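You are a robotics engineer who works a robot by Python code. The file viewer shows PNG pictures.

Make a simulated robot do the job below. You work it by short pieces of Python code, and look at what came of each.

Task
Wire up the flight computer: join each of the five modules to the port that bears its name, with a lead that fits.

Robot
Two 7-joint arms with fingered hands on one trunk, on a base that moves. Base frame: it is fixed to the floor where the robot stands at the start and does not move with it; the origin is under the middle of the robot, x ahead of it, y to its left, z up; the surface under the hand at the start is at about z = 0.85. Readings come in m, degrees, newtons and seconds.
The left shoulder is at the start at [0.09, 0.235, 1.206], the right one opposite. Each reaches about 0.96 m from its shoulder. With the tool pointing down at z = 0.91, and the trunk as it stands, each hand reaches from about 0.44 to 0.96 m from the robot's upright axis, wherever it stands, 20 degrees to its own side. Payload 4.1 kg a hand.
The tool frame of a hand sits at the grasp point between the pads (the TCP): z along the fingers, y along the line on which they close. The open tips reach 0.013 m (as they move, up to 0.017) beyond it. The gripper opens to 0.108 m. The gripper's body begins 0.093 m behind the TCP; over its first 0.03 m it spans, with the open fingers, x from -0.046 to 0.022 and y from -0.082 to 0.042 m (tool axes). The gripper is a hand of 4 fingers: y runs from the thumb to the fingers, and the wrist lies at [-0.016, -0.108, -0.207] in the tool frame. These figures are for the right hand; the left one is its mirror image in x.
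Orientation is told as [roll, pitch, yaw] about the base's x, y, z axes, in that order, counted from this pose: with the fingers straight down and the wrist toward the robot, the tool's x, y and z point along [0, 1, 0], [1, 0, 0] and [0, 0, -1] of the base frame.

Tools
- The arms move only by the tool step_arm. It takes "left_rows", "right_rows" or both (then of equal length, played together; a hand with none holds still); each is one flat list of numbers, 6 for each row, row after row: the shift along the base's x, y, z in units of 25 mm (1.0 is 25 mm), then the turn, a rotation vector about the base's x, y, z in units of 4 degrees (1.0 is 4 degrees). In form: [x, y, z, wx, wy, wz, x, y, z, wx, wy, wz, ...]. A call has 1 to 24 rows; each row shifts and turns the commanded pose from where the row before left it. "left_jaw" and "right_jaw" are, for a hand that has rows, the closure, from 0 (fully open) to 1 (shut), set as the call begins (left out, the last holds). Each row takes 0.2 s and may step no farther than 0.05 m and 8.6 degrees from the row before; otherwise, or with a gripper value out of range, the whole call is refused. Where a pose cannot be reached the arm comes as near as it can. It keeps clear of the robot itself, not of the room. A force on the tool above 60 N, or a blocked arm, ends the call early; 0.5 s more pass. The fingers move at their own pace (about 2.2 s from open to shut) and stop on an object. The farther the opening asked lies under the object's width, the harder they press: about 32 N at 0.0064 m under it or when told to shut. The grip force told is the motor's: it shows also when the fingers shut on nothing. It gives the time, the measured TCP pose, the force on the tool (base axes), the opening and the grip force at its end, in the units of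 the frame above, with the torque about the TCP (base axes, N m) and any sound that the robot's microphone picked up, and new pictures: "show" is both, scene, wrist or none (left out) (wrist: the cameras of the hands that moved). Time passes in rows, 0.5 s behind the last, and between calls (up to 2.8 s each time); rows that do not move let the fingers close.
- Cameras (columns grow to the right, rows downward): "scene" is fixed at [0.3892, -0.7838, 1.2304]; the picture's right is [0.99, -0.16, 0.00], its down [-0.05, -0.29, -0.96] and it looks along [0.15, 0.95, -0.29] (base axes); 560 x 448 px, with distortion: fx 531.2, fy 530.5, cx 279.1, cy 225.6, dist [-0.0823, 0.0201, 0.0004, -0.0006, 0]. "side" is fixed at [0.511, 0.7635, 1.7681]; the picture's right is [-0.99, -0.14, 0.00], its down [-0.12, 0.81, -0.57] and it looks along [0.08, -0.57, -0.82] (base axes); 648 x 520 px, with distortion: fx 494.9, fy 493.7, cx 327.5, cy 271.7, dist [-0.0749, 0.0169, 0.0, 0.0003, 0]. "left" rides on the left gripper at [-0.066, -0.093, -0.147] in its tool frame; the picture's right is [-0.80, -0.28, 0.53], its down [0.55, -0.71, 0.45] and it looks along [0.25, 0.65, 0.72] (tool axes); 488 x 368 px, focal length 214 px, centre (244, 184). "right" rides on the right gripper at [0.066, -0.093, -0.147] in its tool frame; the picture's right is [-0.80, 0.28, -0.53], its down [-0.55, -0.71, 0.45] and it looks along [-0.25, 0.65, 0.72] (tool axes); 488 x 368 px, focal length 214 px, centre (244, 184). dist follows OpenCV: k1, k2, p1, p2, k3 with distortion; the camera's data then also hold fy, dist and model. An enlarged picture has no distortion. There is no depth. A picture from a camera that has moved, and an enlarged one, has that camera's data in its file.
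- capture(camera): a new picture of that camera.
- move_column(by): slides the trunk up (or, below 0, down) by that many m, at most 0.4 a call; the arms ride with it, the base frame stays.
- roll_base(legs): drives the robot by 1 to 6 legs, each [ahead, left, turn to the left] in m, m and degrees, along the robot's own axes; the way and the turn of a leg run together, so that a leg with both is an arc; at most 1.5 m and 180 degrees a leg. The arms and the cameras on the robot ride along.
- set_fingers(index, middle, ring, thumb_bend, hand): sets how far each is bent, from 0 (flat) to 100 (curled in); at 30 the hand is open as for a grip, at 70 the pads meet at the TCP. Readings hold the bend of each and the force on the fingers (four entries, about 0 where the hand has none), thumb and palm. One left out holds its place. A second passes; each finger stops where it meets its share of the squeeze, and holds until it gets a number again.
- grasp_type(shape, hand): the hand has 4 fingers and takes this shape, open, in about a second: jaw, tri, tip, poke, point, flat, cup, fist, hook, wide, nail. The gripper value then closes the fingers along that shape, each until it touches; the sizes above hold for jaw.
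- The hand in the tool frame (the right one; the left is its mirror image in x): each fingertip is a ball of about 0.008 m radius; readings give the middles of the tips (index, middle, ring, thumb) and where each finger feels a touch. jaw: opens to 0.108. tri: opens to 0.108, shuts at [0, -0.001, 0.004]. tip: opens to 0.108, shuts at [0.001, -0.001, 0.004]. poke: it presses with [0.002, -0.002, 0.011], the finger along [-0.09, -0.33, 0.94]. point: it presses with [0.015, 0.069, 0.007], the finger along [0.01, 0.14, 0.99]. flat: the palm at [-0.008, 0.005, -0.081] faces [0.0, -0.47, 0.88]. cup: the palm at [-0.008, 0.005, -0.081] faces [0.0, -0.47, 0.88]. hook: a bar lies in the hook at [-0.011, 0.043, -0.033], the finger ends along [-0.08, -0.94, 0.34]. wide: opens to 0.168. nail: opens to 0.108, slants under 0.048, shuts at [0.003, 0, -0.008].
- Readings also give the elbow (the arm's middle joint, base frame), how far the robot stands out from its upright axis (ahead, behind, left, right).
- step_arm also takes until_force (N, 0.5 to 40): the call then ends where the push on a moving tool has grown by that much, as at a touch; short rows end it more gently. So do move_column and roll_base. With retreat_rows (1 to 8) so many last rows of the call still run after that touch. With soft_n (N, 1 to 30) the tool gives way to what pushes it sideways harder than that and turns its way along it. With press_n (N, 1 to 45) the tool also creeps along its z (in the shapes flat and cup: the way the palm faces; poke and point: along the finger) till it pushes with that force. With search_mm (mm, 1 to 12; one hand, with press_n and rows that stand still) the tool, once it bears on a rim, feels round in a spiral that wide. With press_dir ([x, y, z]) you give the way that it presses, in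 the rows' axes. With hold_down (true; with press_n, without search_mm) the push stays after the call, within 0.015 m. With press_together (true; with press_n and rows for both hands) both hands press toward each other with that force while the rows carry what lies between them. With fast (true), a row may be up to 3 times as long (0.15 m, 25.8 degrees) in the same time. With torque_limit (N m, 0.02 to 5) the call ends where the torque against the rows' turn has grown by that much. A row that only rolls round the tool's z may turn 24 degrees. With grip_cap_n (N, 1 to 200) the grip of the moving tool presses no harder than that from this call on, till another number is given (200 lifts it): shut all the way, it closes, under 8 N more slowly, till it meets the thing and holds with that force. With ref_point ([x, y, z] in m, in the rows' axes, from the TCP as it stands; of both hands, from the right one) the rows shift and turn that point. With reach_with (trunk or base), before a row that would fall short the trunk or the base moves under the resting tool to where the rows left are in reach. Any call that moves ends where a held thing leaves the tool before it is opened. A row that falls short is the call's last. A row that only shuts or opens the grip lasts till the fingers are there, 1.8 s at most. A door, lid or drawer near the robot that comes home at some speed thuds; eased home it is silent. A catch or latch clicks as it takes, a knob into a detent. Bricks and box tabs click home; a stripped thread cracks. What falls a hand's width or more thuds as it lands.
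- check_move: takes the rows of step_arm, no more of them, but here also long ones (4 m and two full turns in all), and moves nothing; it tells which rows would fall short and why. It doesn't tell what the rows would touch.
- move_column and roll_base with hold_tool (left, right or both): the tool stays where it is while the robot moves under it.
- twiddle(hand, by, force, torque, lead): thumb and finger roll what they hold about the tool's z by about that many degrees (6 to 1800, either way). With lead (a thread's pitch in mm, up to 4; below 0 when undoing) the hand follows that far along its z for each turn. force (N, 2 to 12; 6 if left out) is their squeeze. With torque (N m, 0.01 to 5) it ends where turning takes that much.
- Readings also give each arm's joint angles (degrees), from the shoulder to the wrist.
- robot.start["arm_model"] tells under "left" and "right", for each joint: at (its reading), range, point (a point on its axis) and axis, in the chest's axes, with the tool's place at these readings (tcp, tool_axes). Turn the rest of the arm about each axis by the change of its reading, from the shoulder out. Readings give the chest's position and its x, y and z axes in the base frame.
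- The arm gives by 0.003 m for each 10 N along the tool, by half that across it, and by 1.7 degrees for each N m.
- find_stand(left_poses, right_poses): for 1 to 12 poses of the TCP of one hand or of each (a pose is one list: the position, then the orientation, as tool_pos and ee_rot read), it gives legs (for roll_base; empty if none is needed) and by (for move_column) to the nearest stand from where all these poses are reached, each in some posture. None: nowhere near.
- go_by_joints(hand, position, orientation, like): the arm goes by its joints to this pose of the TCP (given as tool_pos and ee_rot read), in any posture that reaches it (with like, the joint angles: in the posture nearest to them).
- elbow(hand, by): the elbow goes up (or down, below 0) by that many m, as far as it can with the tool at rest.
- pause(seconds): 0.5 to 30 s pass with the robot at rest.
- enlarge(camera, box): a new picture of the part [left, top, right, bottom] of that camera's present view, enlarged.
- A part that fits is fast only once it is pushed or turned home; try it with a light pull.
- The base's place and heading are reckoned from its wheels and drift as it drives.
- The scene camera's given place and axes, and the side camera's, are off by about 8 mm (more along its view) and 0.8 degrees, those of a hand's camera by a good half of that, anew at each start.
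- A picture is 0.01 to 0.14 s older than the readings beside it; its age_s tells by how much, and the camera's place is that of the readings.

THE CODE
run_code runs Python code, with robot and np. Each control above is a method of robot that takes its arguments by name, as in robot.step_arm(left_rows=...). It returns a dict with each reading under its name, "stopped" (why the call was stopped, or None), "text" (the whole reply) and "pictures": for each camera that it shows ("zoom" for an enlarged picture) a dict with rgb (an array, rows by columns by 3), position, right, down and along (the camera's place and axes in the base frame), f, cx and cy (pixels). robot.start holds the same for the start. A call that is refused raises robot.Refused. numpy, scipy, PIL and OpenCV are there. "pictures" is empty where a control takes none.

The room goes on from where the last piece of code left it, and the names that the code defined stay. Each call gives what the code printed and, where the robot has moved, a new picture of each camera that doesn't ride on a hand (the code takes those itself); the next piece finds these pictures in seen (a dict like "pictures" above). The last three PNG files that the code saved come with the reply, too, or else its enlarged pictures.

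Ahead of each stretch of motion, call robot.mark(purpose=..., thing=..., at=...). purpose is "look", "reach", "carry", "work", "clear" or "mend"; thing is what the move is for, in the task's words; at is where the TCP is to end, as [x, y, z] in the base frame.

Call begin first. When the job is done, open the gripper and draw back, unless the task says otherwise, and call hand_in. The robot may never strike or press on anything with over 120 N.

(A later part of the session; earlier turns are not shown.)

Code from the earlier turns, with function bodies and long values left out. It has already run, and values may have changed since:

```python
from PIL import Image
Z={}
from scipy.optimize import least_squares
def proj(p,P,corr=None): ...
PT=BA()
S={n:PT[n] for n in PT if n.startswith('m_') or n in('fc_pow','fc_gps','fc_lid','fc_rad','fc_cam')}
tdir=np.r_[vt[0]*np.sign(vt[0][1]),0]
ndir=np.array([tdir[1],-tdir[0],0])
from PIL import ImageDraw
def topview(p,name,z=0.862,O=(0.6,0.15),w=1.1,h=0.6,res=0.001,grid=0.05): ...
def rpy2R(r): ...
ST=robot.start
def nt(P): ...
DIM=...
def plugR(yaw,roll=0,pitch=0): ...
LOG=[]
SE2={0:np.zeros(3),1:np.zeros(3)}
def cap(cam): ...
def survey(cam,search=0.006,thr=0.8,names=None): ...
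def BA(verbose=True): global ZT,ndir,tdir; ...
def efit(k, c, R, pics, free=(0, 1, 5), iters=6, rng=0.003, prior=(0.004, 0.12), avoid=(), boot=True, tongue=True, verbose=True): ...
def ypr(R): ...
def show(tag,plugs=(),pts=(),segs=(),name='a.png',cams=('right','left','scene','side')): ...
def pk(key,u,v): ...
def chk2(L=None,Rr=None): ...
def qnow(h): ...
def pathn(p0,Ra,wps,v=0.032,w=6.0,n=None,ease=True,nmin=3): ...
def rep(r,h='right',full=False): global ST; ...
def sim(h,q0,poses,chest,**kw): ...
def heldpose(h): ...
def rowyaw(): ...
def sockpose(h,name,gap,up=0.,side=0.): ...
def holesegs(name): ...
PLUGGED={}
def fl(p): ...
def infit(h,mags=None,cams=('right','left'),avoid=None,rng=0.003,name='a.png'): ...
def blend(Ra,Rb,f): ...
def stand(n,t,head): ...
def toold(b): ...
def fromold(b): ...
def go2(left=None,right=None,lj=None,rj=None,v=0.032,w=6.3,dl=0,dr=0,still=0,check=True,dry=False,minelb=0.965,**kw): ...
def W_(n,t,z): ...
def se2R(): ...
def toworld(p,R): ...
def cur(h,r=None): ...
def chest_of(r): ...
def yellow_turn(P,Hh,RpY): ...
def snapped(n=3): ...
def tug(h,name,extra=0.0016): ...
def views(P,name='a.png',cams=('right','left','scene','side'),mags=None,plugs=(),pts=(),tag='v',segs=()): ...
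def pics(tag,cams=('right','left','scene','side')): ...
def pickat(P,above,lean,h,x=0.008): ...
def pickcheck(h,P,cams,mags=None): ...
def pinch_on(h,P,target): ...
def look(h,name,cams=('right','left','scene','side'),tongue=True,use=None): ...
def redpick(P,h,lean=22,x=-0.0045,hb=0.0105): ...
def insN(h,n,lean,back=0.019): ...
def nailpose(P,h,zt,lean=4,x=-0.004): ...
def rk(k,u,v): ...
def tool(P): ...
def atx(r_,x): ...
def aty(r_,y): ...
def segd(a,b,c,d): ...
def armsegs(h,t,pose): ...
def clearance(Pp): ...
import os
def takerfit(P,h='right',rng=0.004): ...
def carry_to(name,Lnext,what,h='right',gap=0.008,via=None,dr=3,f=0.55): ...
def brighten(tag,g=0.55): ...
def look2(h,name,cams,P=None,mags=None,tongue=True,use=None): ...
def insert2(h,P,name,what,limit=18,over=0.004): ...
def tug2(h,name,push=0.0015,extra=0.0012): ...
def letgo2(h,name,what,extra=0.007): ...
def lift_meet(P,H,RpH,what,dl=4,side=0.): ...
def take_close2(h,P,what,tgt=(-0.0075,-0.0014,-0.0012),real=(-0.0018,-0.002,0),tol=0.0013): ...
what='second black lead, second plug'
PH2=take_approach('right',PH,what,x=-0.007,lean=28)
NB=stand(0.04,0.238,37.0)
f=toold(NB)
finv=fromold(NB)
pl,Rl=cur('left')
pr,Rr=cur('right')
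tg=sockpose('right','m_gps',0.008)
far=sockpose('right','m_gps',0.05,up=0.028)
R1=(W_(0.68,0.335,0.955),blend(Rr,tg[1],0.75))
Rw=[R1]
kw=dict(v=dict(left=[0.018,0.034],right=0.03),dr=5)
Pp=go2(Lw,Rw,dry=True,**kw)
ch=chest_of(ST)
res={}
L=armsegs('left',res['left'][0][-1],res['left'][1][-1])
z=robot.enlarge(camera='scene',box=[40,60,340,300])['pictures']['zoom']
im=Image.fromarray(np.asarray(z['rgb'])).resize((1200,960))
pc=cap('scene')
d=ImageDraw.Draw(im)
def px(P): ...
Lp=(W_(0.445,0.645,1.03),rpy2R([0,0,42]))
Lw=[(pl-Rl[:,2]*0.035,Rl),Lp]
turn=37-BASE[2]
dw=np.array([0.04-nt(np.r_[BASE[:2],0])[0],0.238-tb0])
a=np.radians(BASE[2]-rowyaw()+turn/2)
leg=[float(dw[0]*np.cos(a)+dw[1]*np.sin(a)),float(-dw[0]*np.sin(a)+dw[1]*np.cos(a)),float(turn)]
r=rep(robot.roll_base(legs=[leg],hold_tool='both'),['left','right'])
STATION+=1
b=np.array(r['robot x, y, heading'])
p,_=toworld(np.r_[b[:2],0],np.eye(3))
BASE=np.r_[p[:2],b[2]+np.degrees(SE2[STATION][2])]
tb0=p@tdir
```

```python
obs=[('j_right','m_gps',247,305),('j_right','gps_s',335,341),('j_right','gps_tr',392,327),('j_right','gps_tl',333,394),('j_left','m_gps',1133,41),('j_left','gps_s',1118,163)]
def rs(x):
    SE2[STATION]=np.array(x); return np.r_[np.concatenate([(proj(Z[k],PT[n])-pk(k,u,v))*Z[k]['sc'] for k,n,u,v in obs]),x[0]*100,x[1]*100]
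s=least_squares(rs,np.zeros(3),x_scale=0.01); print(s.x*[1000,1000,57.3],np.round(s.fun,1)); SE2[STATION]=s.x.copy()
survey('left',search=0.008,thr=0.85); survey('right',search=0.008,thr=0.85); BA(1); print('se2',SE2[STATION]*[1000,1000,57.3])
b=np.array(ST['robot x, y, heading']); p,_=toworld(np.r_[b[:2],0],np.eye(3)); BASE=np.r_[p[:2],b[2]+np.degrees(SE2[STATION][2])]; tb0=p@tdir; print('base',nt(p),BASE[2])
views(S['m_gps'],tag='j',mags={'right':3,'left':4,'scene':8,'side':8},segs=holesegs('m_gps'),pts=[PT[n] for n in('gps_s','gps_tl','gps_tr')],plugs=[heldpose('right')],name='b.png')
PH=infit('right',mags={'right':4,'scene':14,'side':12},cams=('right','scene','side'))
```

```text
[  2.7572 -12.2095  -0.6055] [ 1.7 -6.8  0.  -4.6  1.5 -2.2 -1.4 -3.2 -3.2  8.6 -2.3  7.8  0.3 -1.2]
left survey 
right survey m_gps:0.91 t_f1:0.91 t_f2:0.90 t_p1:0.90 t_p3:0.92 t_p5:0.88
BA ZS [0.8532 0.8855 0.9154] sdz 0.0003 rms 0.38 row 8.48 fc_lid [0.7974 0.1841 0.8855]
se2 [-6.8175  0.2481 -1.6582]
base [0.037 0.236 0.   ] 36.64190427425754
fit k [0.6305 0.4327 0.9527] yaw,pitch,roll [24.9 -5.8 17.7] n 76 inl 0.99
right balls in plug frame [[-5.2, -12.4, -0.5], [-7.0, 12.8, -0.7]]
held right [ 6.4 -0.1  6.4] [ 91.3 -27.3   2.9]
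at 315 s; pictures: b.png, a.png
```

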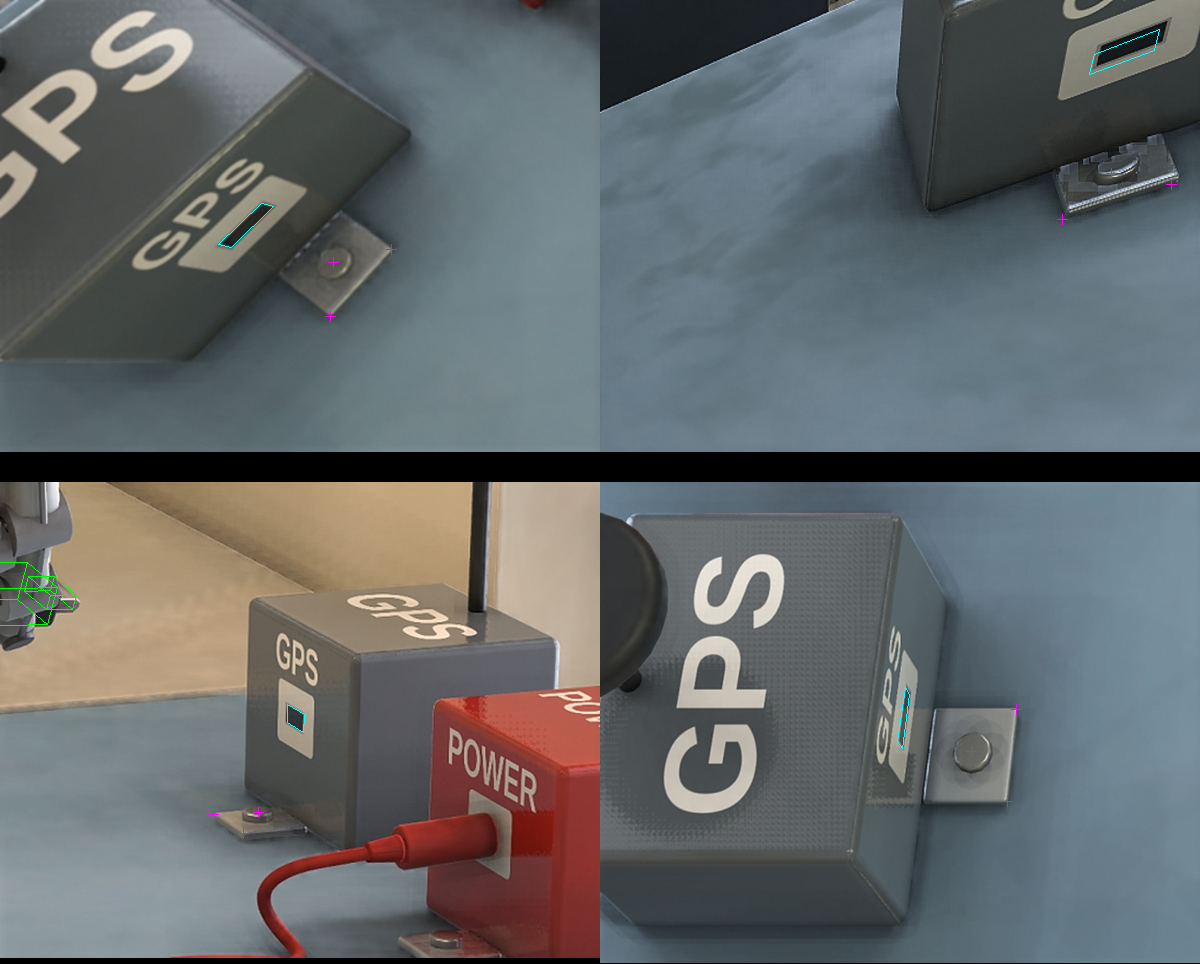

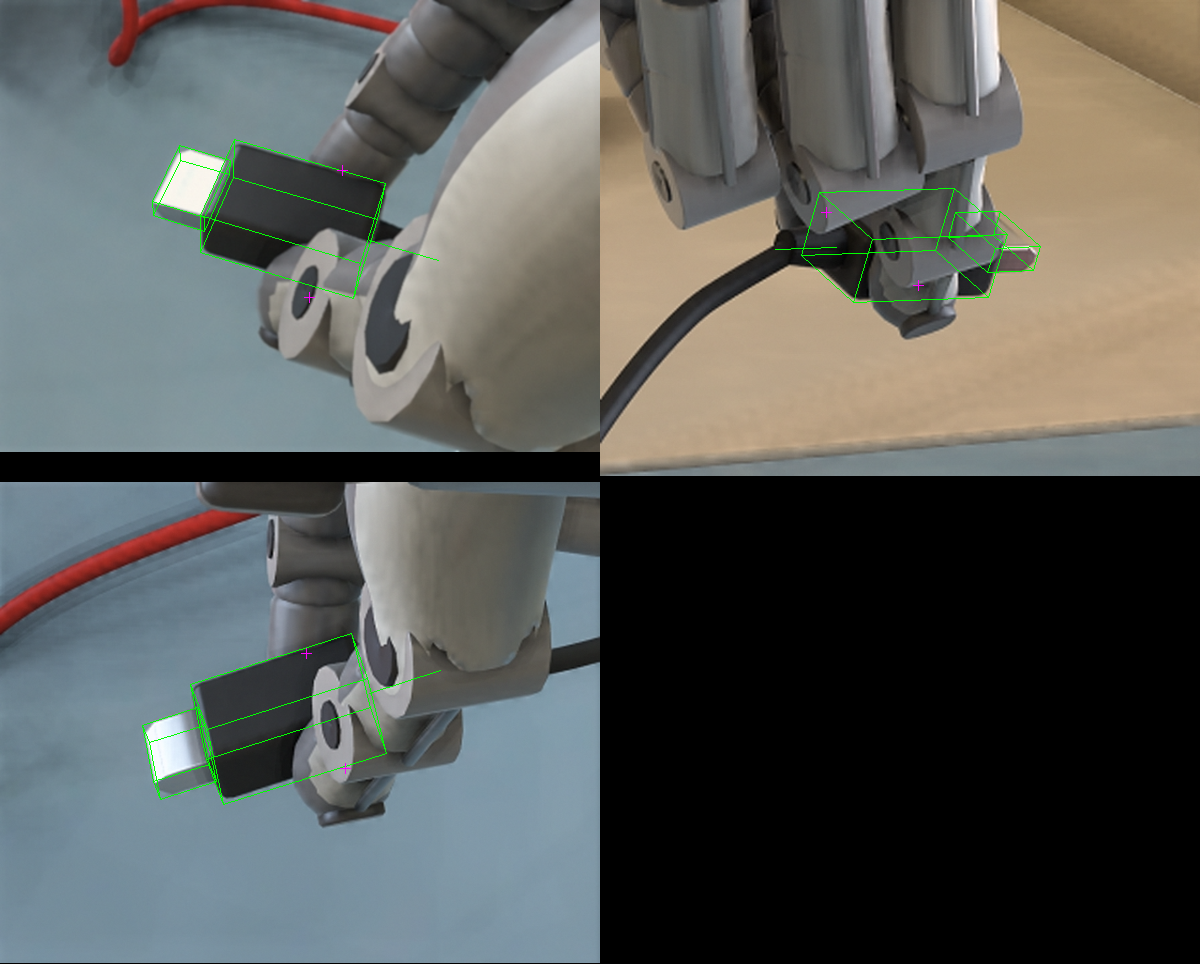

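```python
tg=sockpose('right','m_gps',0.008); far=sockpose('right','m_gps',0.045,up=0.022)
kw=dict(v=[0.022,0.012])
assert clearance(go2(right=[far,tg],dry=True,**kw))>0.05
print(chk2(Rr=[far,tg,sockpose('right','m_gps',-0.019)]))
robot.mark(purpose='carry',thing=what+', to the GPS module',at=fl(tg[0]))
go2(right=[far,tg],**kw)
survey('right',thr=0.75); BA(1)
PI=look2('right','m_gps',('right','scene','side','left'),use=('right','scene','side'))
```

```text
predict right 11 [ 101.   14. -139.   45.  -69.   84.  -12.] elb 1.249 err 0.0 margin 8
   arm gap mm [157, 143, 136, 129, 118, 112, 117, 125, 134, 141, 144]
every row is in reach
   predict right 11 [ 101.   14. -139.   45.  -69.   84.  -12.] elb 1.249 err 0.0 margin 8
t 317.6 right pos [0.6961 0.5545 0.89  ] rot [27.2, -2.1, -80.9] F [-0.2, -1.2, -0.3] T [-0.01, -0.01, 0.0] w 0.0085 grip 32.3 ff 29.5 29.4 elb z 1.2429
    right_touch : [[0.0012, 0.0092, 0.005], None, None, [0.0, -0.0067, 0.0029]]
   err right [-1.3 -0.9  1. ] deg [-0.11  0.22  0.06] q [97.8, 17.6, -126.9, 46.8, -80.8, 88.6, -9.4]
right survey m_gps:0.87 t_gps:0.92 t_pow:0.94 t_f1:0.88 t_f2:0.88 t_p1:0.85 t_p3:0.75
BA ZS [0.8533 0.8855 0.9154] sdz 0.0003 rms 0.37 row 8.48 fc_lid [0.7974 0.1841 0.8855]
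fit k [0.7134 0.5351 0.8857] yaw,pitch,roll [ 8.6 -0.5  0.1] n 91 inl 0.93
tip rel m_gps n -8.5 t 0.0 z 0.1 mm yaw,pitch,roll [ 0.1 -0.5  0.1]
at 318 s; pictures: scene, side, b.png, a.png
```

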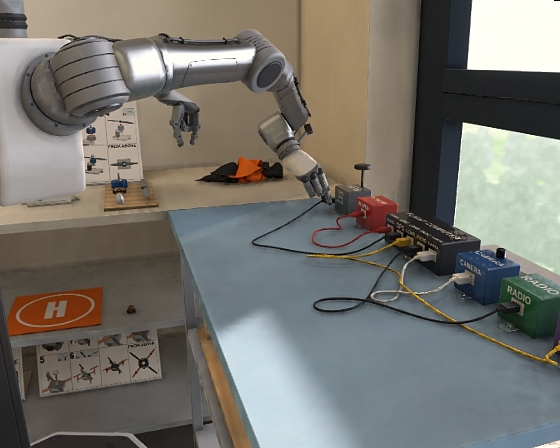

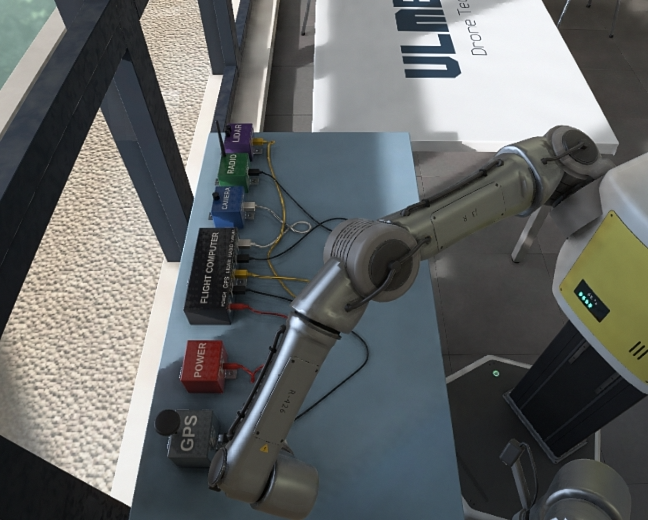

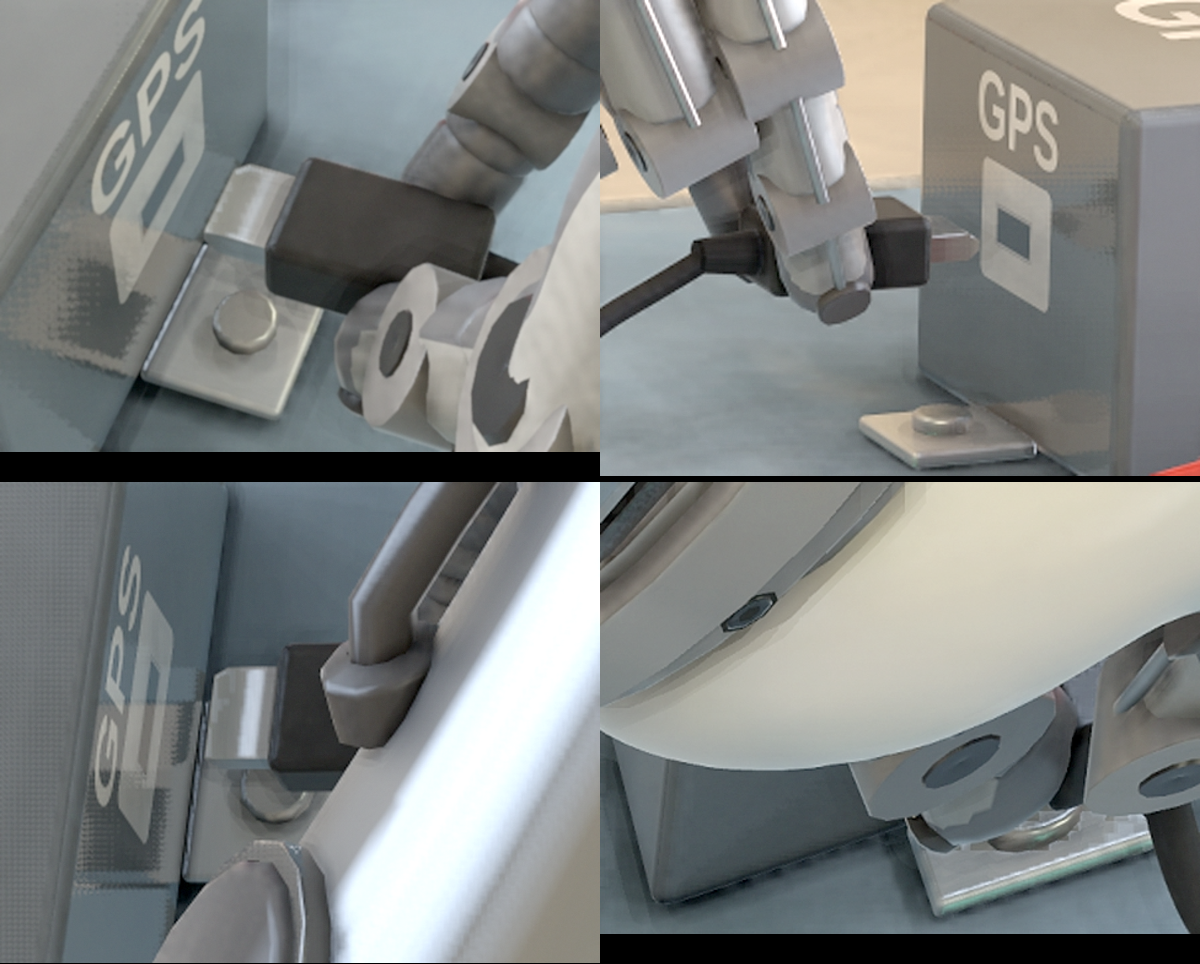

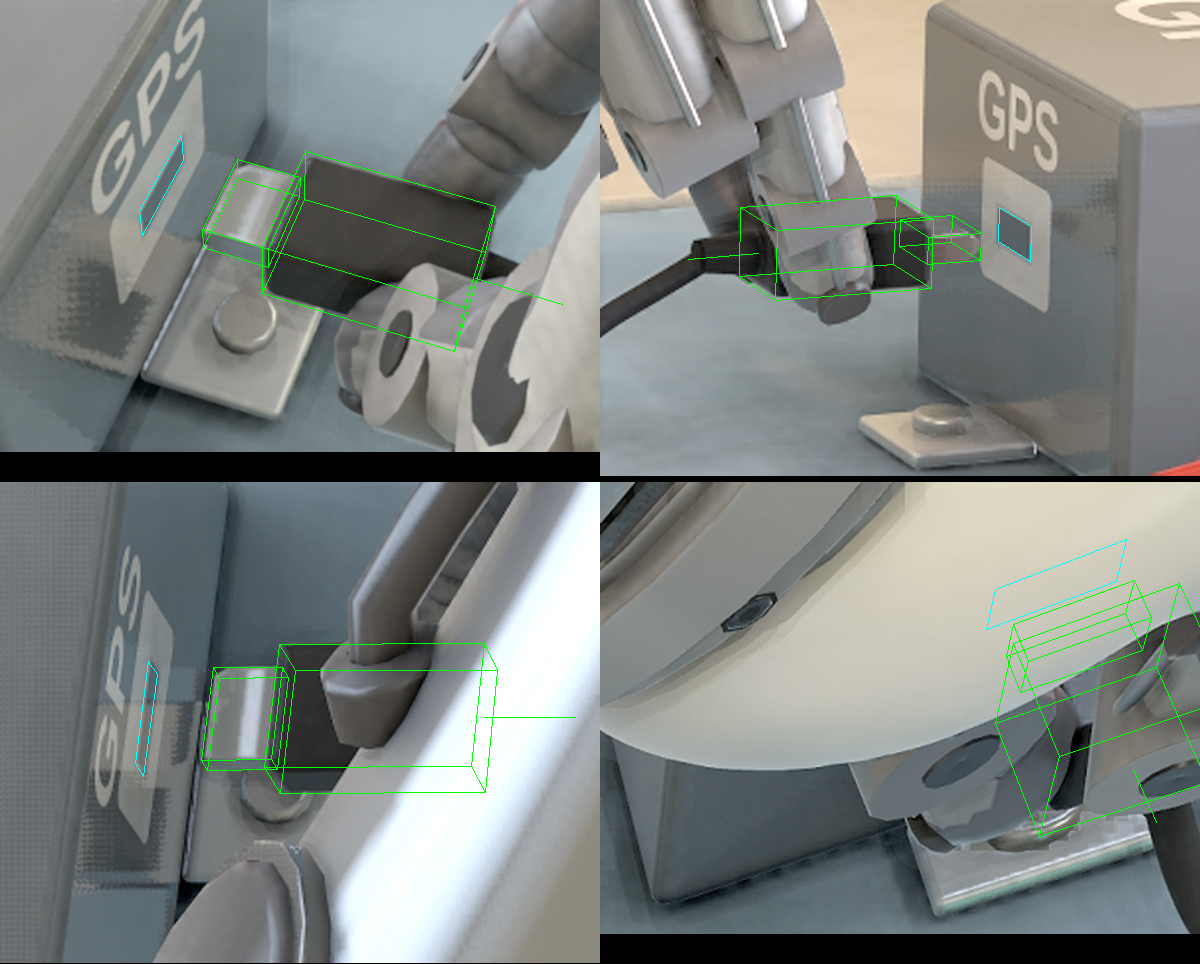

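```python
r=insert2('right',PI,'m_gps',what+", in the GPS module",limit=21,over=0.0095)
if snapped(1): F=tug2('right','m_gps',push=0,extra=0.002)
PI3=look2('right','m_gps',('right','scene','side'),P=('k',S['m_gps']-0.014*ndir,plugR(rowyaw())),tongue=False)
```

```text
held right [ 6.6 -0.4  7.1] [ 91.3 -27.6   3.1]
tip rel m_gps n -8.5 t 0.0 z 0.1 mm yaw,pitch,roll [ 0.1 -0.5  0.1]
tip rel m_gps n -8.5 t 0.0 z 0.1 mm yaw,pitch,roll [ 0.1 -0.5  0.1]
t 320.5 right pos [0.7138 0.5593 0.8876] rot [27.5, -2.3, -81.0] F [-18.6, -6.6, 0.2] T [-0.05, 0.02, -0.03] w 0.0097 grip 31.8 ff 29.8 27.2 elb z 1.2246
    right_touch : [[0.0007, 0.0102, 0.0045], None, None, [0.0009, -0.0057, 0.0028]]
    heard : snap
   force n,t,z [-19.4  -3.8   0.2]
tip rel m_gps n 11.3 t 2.9 z -0.7 mm yaw,pitch,roll [-0.  -0.2  0.1]
t 322.0 right pos [0.7121 0.5598 0.8873] rot [27.9, -2.2, -81.0] F [-0.5, 0.6, 0.5] T [0.01, 0.01, 0.02] w 0.0096 grip 31.9 ff 28.4 28.8 elb z 1.2322
    left_mean force : [0.07, -0.27, -0.01]
    right_mean force : [-1.83, -0.1, 0.31]
    right_touch : [[0.0015, 0.0102, 0.0037], None, None, [0.0011, -0.0065, 0.0026]]
   pulled back 9.3 mm; mean force n,t,z [-1.8  0.2  0.3] last -0.4
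fit k [0.7308 0.5397 0.8849] yaw,pitch,roll [ 8.5  0.3 -0. ] n 65 inl 0.98
tip rel m_gps n 9.4 t 2.0 z -0.5 mm yaw,pitch,roll [-0.   0.3 -0. ]
at 322 s; pictures: scene, side, b.png, a.png
```

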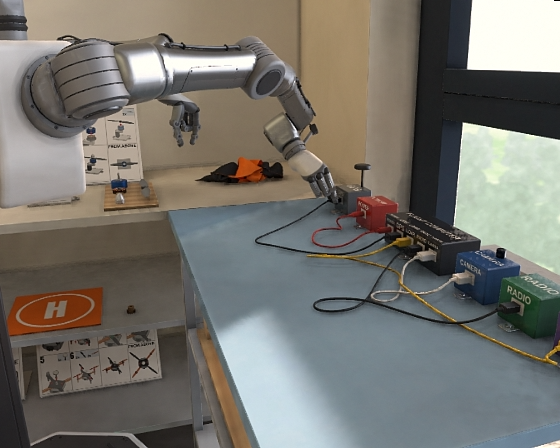

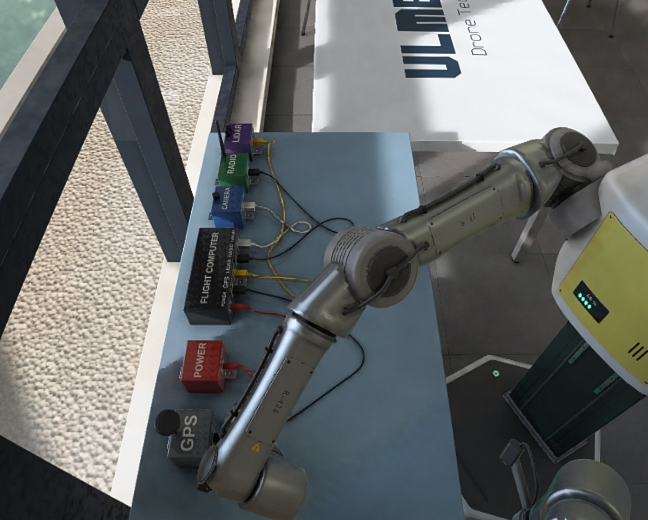

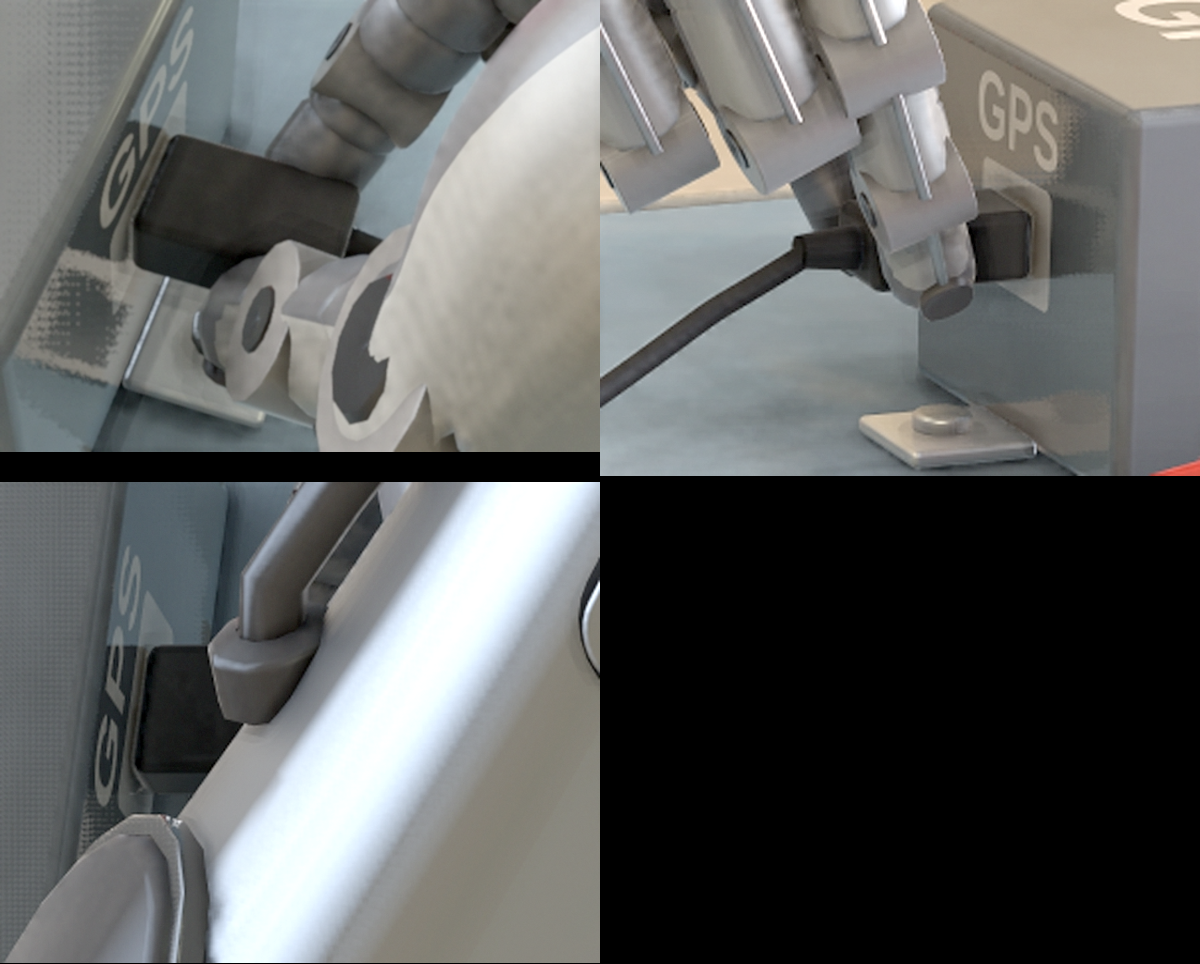

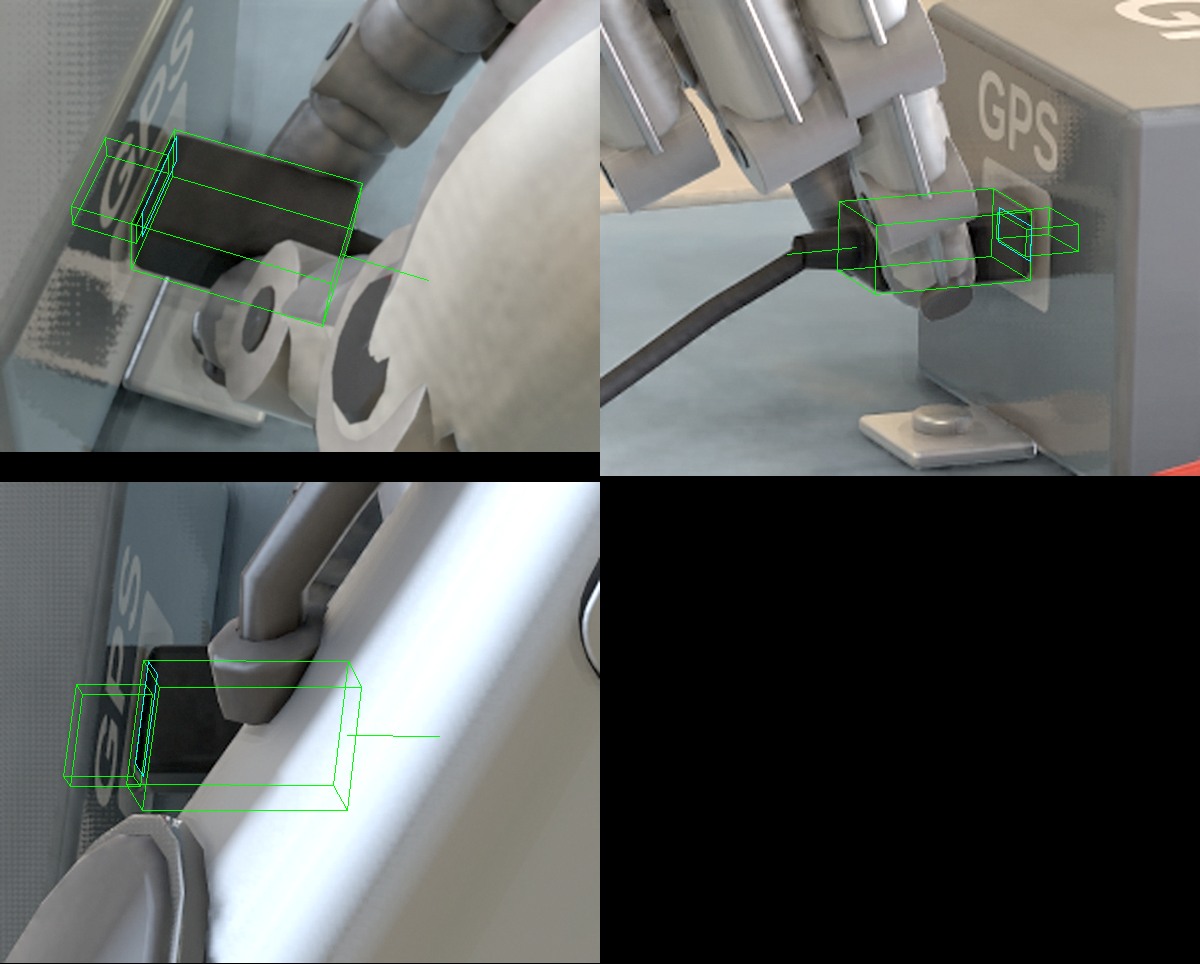

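```python
F=tug2('right','m_gps',push=0,extra=0.0018)
assert F>1.5
letgo2('right','m_gps',what,extra=0.014)
pr,Rr=cur('right'); Rend=(W_(0.56,0.30,1.05),rpy2R([12,8,-25]))
Rw=[(pr-Rr[:,2]*0.045,Rr),Rend]; kw=dict(v=[0.018,0.03])
assert clearance(go2(right=Rw,dry=True,**kw))>0.05
robot.mark(purpose='clear',thing='the wired flight computer',at=fl(Rend[0]))
go2(right=Rw,rj=0.5,**kw)
ims=[]
for n in('m_gps','m_pow','fc_pow','fc_gps','fc_lid','fc_rad','fc_cam','m_cam','m_rad','m_lid'):
    views(S[n]-0.012*ndir,tag='j',mags={'scene':18,'side':22},cams=('scene','side'),name='t.png'); brighten('j',0.7)
    k=PLUGGED[n][0]; P=efit(k,S[n]-DIM[k]['L']/2*ndir,plugR(rowyaw()),pics('j'),free=range(6),tongue=False,rng=0.002,verbose=False)
    e=P[1]+P[2][:,0]*DIM[k]['L']/2-S[n]; print(n,k,'gap %.1f t %.1f z %.1f'%(-e@ndir*1000,e@tdir*1000,e[2]*1000),np.round(ypr(P[2])-[rowyaw(),0,0],1))
    show('j',name='t.png',cams=('scene','side')); ims.append(Image.open('t.png').convert('RGB').resize((800,321)))
os.remove('t.png')
for j,nm in enumerate(('a.png','b.png')):
    G=Image.new('RGB',(1600,321*3))
    for i,im in enumerate(ims[5*j:5*j+5]): G.paste(im,(800*(i%2),321*(i//2)))
    G.save(nm)
```

```text
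t 323.5 right pos [0.7117 0.5593 0.8878] rot [27.9, -2.2, -81.0] F [4.5, 3.4, 1.2] T [0.02, -0.02, 0.04] w 0.0096 grip 31.8 ff 28.0 29.7 elb z 1.2307
    left_mean force : [0.1, 0.0, 0.25]
    right_mean force : [3.58, 2.43, 0.24]
    right_touch : [[0.0016, 0.0099, 0.0038], None, None, [0.0011, -0.0067, 0.0033]]
   pulled back 2.0 mm; mean force n,t,z [3.9 1.9 0.2] last 5.0
t 326.5 right pos [0.7116 0.5575 0.8906] rot [27.9, -2.2, -80.9] F [-0.7, 0.1, -0.2] T [-0.03, 0.0, 0.02] w 0.0287 grip 0.0 ff 0.0 0.0 elb z 1.2334
    left_mean force : [0.34, -0.25, -0.14]
    right_mean force : [0.01, -0.28, -0.34]
[[0.0002, 0.0221, 0.0043], [-0.0094, -0.0048, -0.0509], [-0.0267, -0.0075, -0.0594], [-0.0016, -0.023, 0.0024]]
   predict right 14 [ 126.   61. -118.  126.  -93.   74.  -31.] elb 1.233 err 0.0 margin 18
   arm gap mm [156, 151, 143, 137, 132, 131, 119, 110, 109, 117, 133, 156, 170, 172]
   predict right 14 [ 126.   61. -118.  126.  -93.   74.  -31.] elb 1.233 err 0.0 margin 18
t 329.8 right pos [0.5037 0.3944 1.0499] rot [11.9, 8.2, -23.7] F [0.0, -0.3, 0.3] T [-0.02, 0.0, 0.0] w 0.0508 grip 0.1 ff 0.0 0.0 elb z 1.453
   err right [-1.7  0.5  0. ] deg [ 0.09  0.06 -0.22] q [126.7, 60.7, -118.4, 126.3, -93.2, 73.6, -29.9]
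m_gps k gap 0.5 t 0.2 z 0.1 [1.4 0.1 2.2]
m_pow r gap -0.1 t -0.1 z -0.2 [ 1.6  2.4 -0. ]
fc_pow r gap 0.1 t -0.1 z -0.1 [ 1.1  0.1 -0. ]
fc_gps k gap 0.5 t -0.0 z -0.0 [0.8 0.1 2.8]
fc_lid y gap -0.1 t 0.1 z -0.1 [-0.4 -0.2  1.1]
fc_rad k gap 0.4 t -0.1 z 0.3 [1.2 0.5 1.9]
fc_cam w gap -0.4 t -0.1 z -0.1 [-0.2  1.4  3.5]
m_cam w gap -0.3 t 0.2 z 0.0 [ 0.3 -0.2  3.6]
m_rad k gap 0.3 t -0.1 z 0.2 [-0.1 -0.2  1.6]
no view scene
m_lid y gap -0.5 t 0.5 z 0.7 [ 0.7  1.5 -1.3]
at 330 s; pictures: scene, side, a.png, b.png
```

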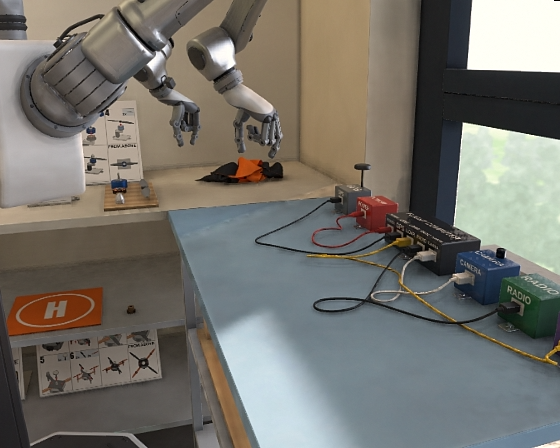

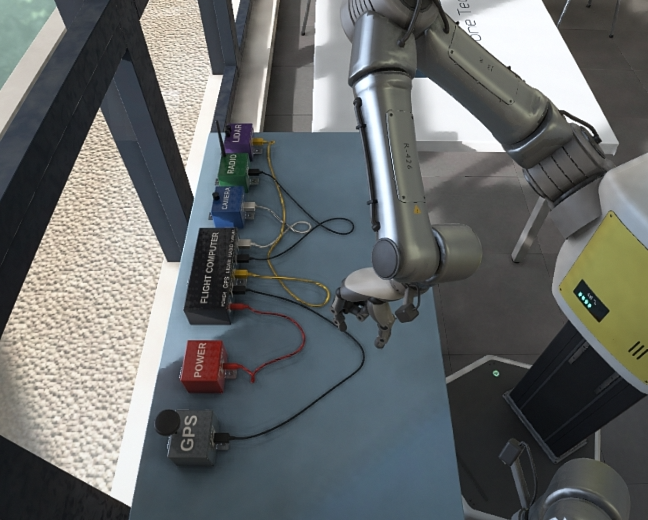

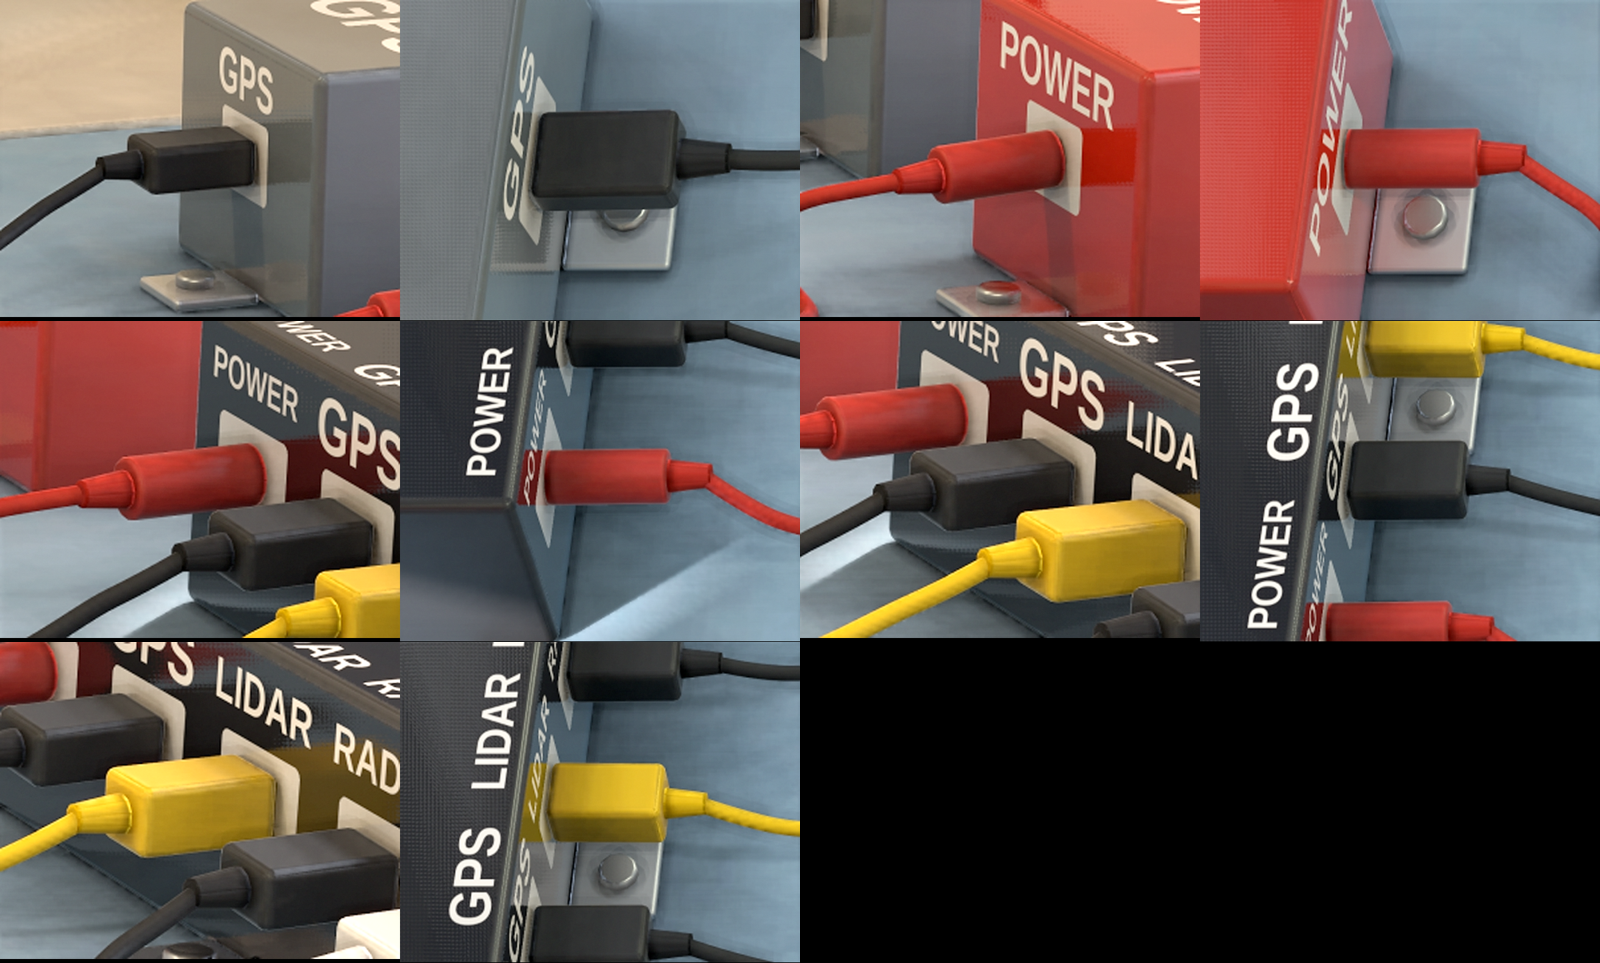

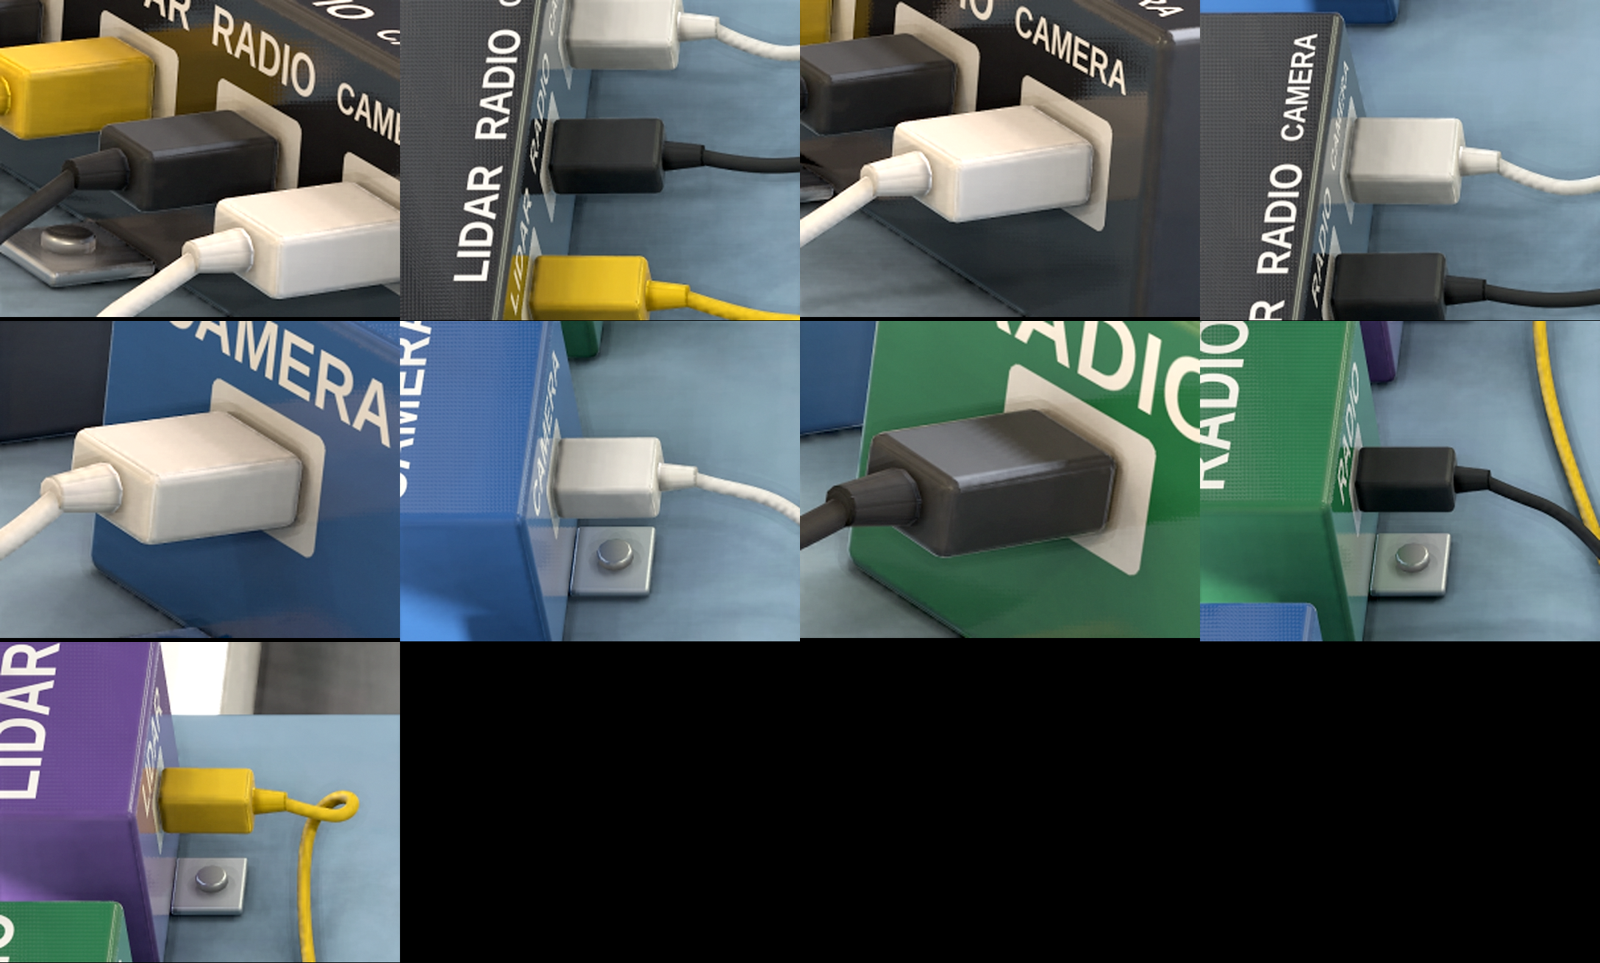

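```python
robot.mark(purpose='clear',thing='the wired flight computer: open both hands',at=fl(cur('right')[0]))
r=rep(robot.step_arm(left_rows=[0.]*6,right_rows=[0.]*6,left_jaw=0.0,right_jaw=0.0),['left','right'])
G=Image.new('RGB',(1296,968))
for i,c in enumerate(('scene','side')):
    G.paste(Image.fromarray(np.asarray(robot.start['pictures'][c]['rgb'])),(0,448*i)); G.paste(Image.fromarray(np.asarray(cap(c)['rgb'])),(648,448*i))
G.save('a.png')
topview(cap('side'),'b.png',O=(0.68,0.15),w=1.1,h=0.55,res=0.0008)
print([(x['clock'],x['heard']) for x in LOG if x.get('heard')])
print('largest force',max(np.linalg.norm(x[h+'_contact_force']) for x in LOG for h in('left','right')))
```

```text
t 334.9 left pos [0.3315 0.7127 1.0287] rot [0.2, 0.3, 43.6] F [0.4, 0.3, 0.7] T [-0.01, 0.02, -0.02] w 0.1047 grip 0.0 ff 0.1 0.0 elb z 1.2611
t 334.9 right pos [0.5036 0.3944 1.0499] rot [11.8, 8.2, -23.7] F [-0.1, 0.7, -0.8] T [0.0, 0.01, 0.01] w 0.1041 grip 0.1 ff 0.0 0.0 elb z 1.453
    left_mean force : [0.09, 0.01, 0.1]
    right_mean force : [-0.03, 0.04, 0.06]
[(41.6, 'snap'), (68.8, 'snap'), (108.6, 'snap'), (138.1, 'snap'), (174.8, 'snap'), (196.1, 'snap'), (225.0, 'snap'), (259.3, 'snap'), (286.7, 'snap'), (320.5, 'snap')]
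largest force 19.737274381231064
at 335 s; pictures: scene, side, a.png, b.png
```

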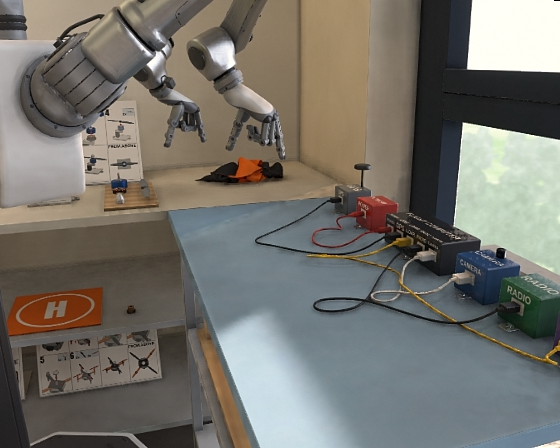

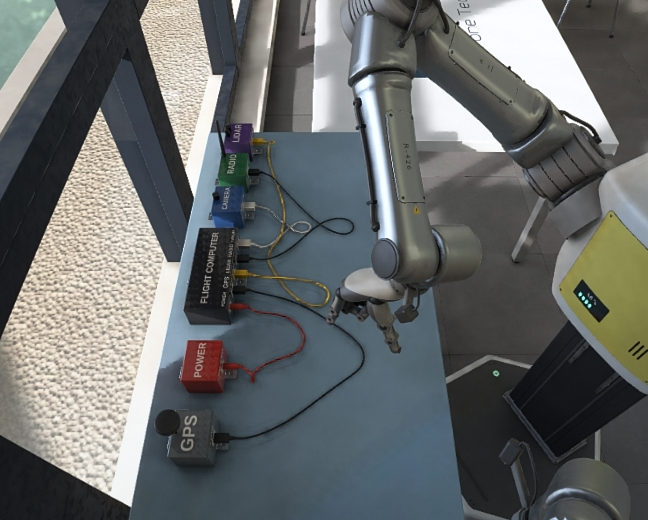

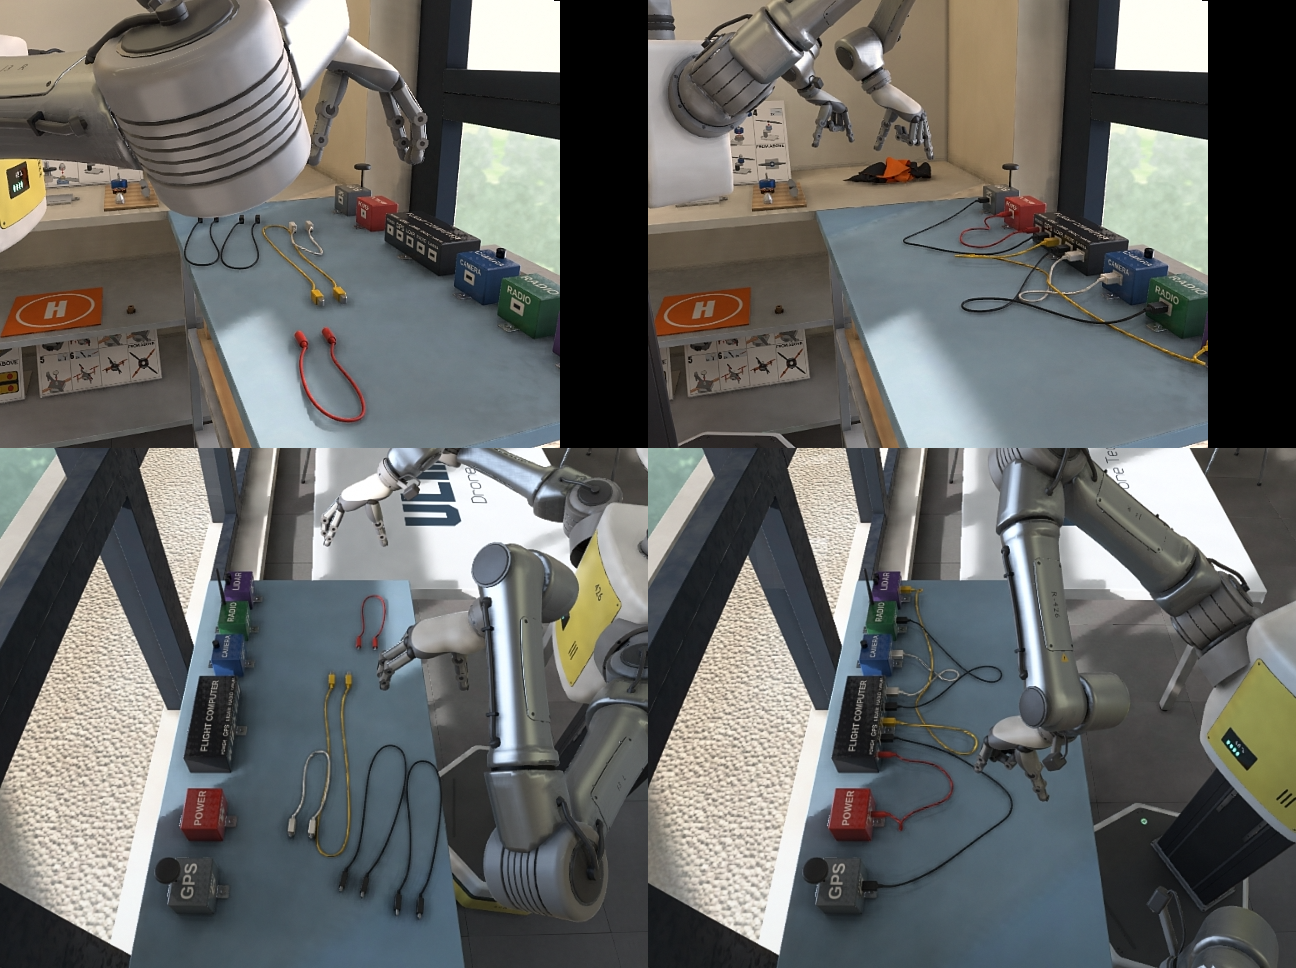

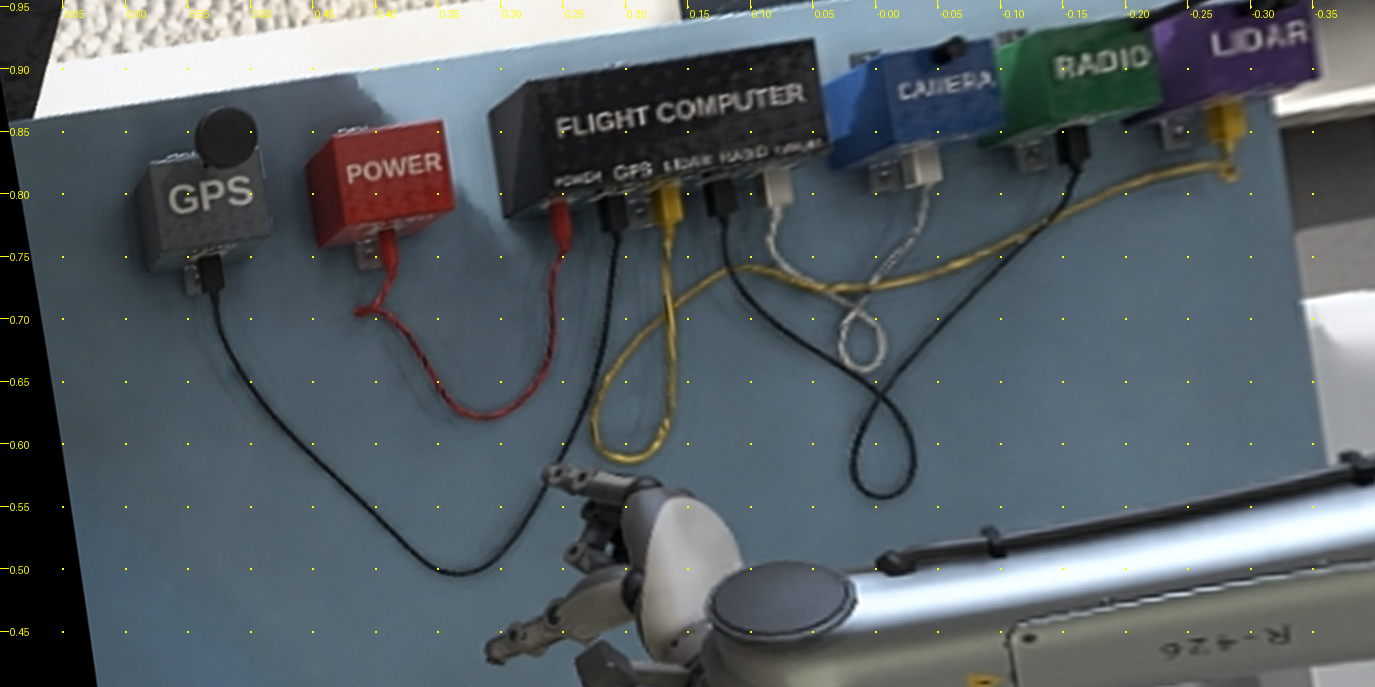

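Request:
hand_in()

```text
Handed in.
```

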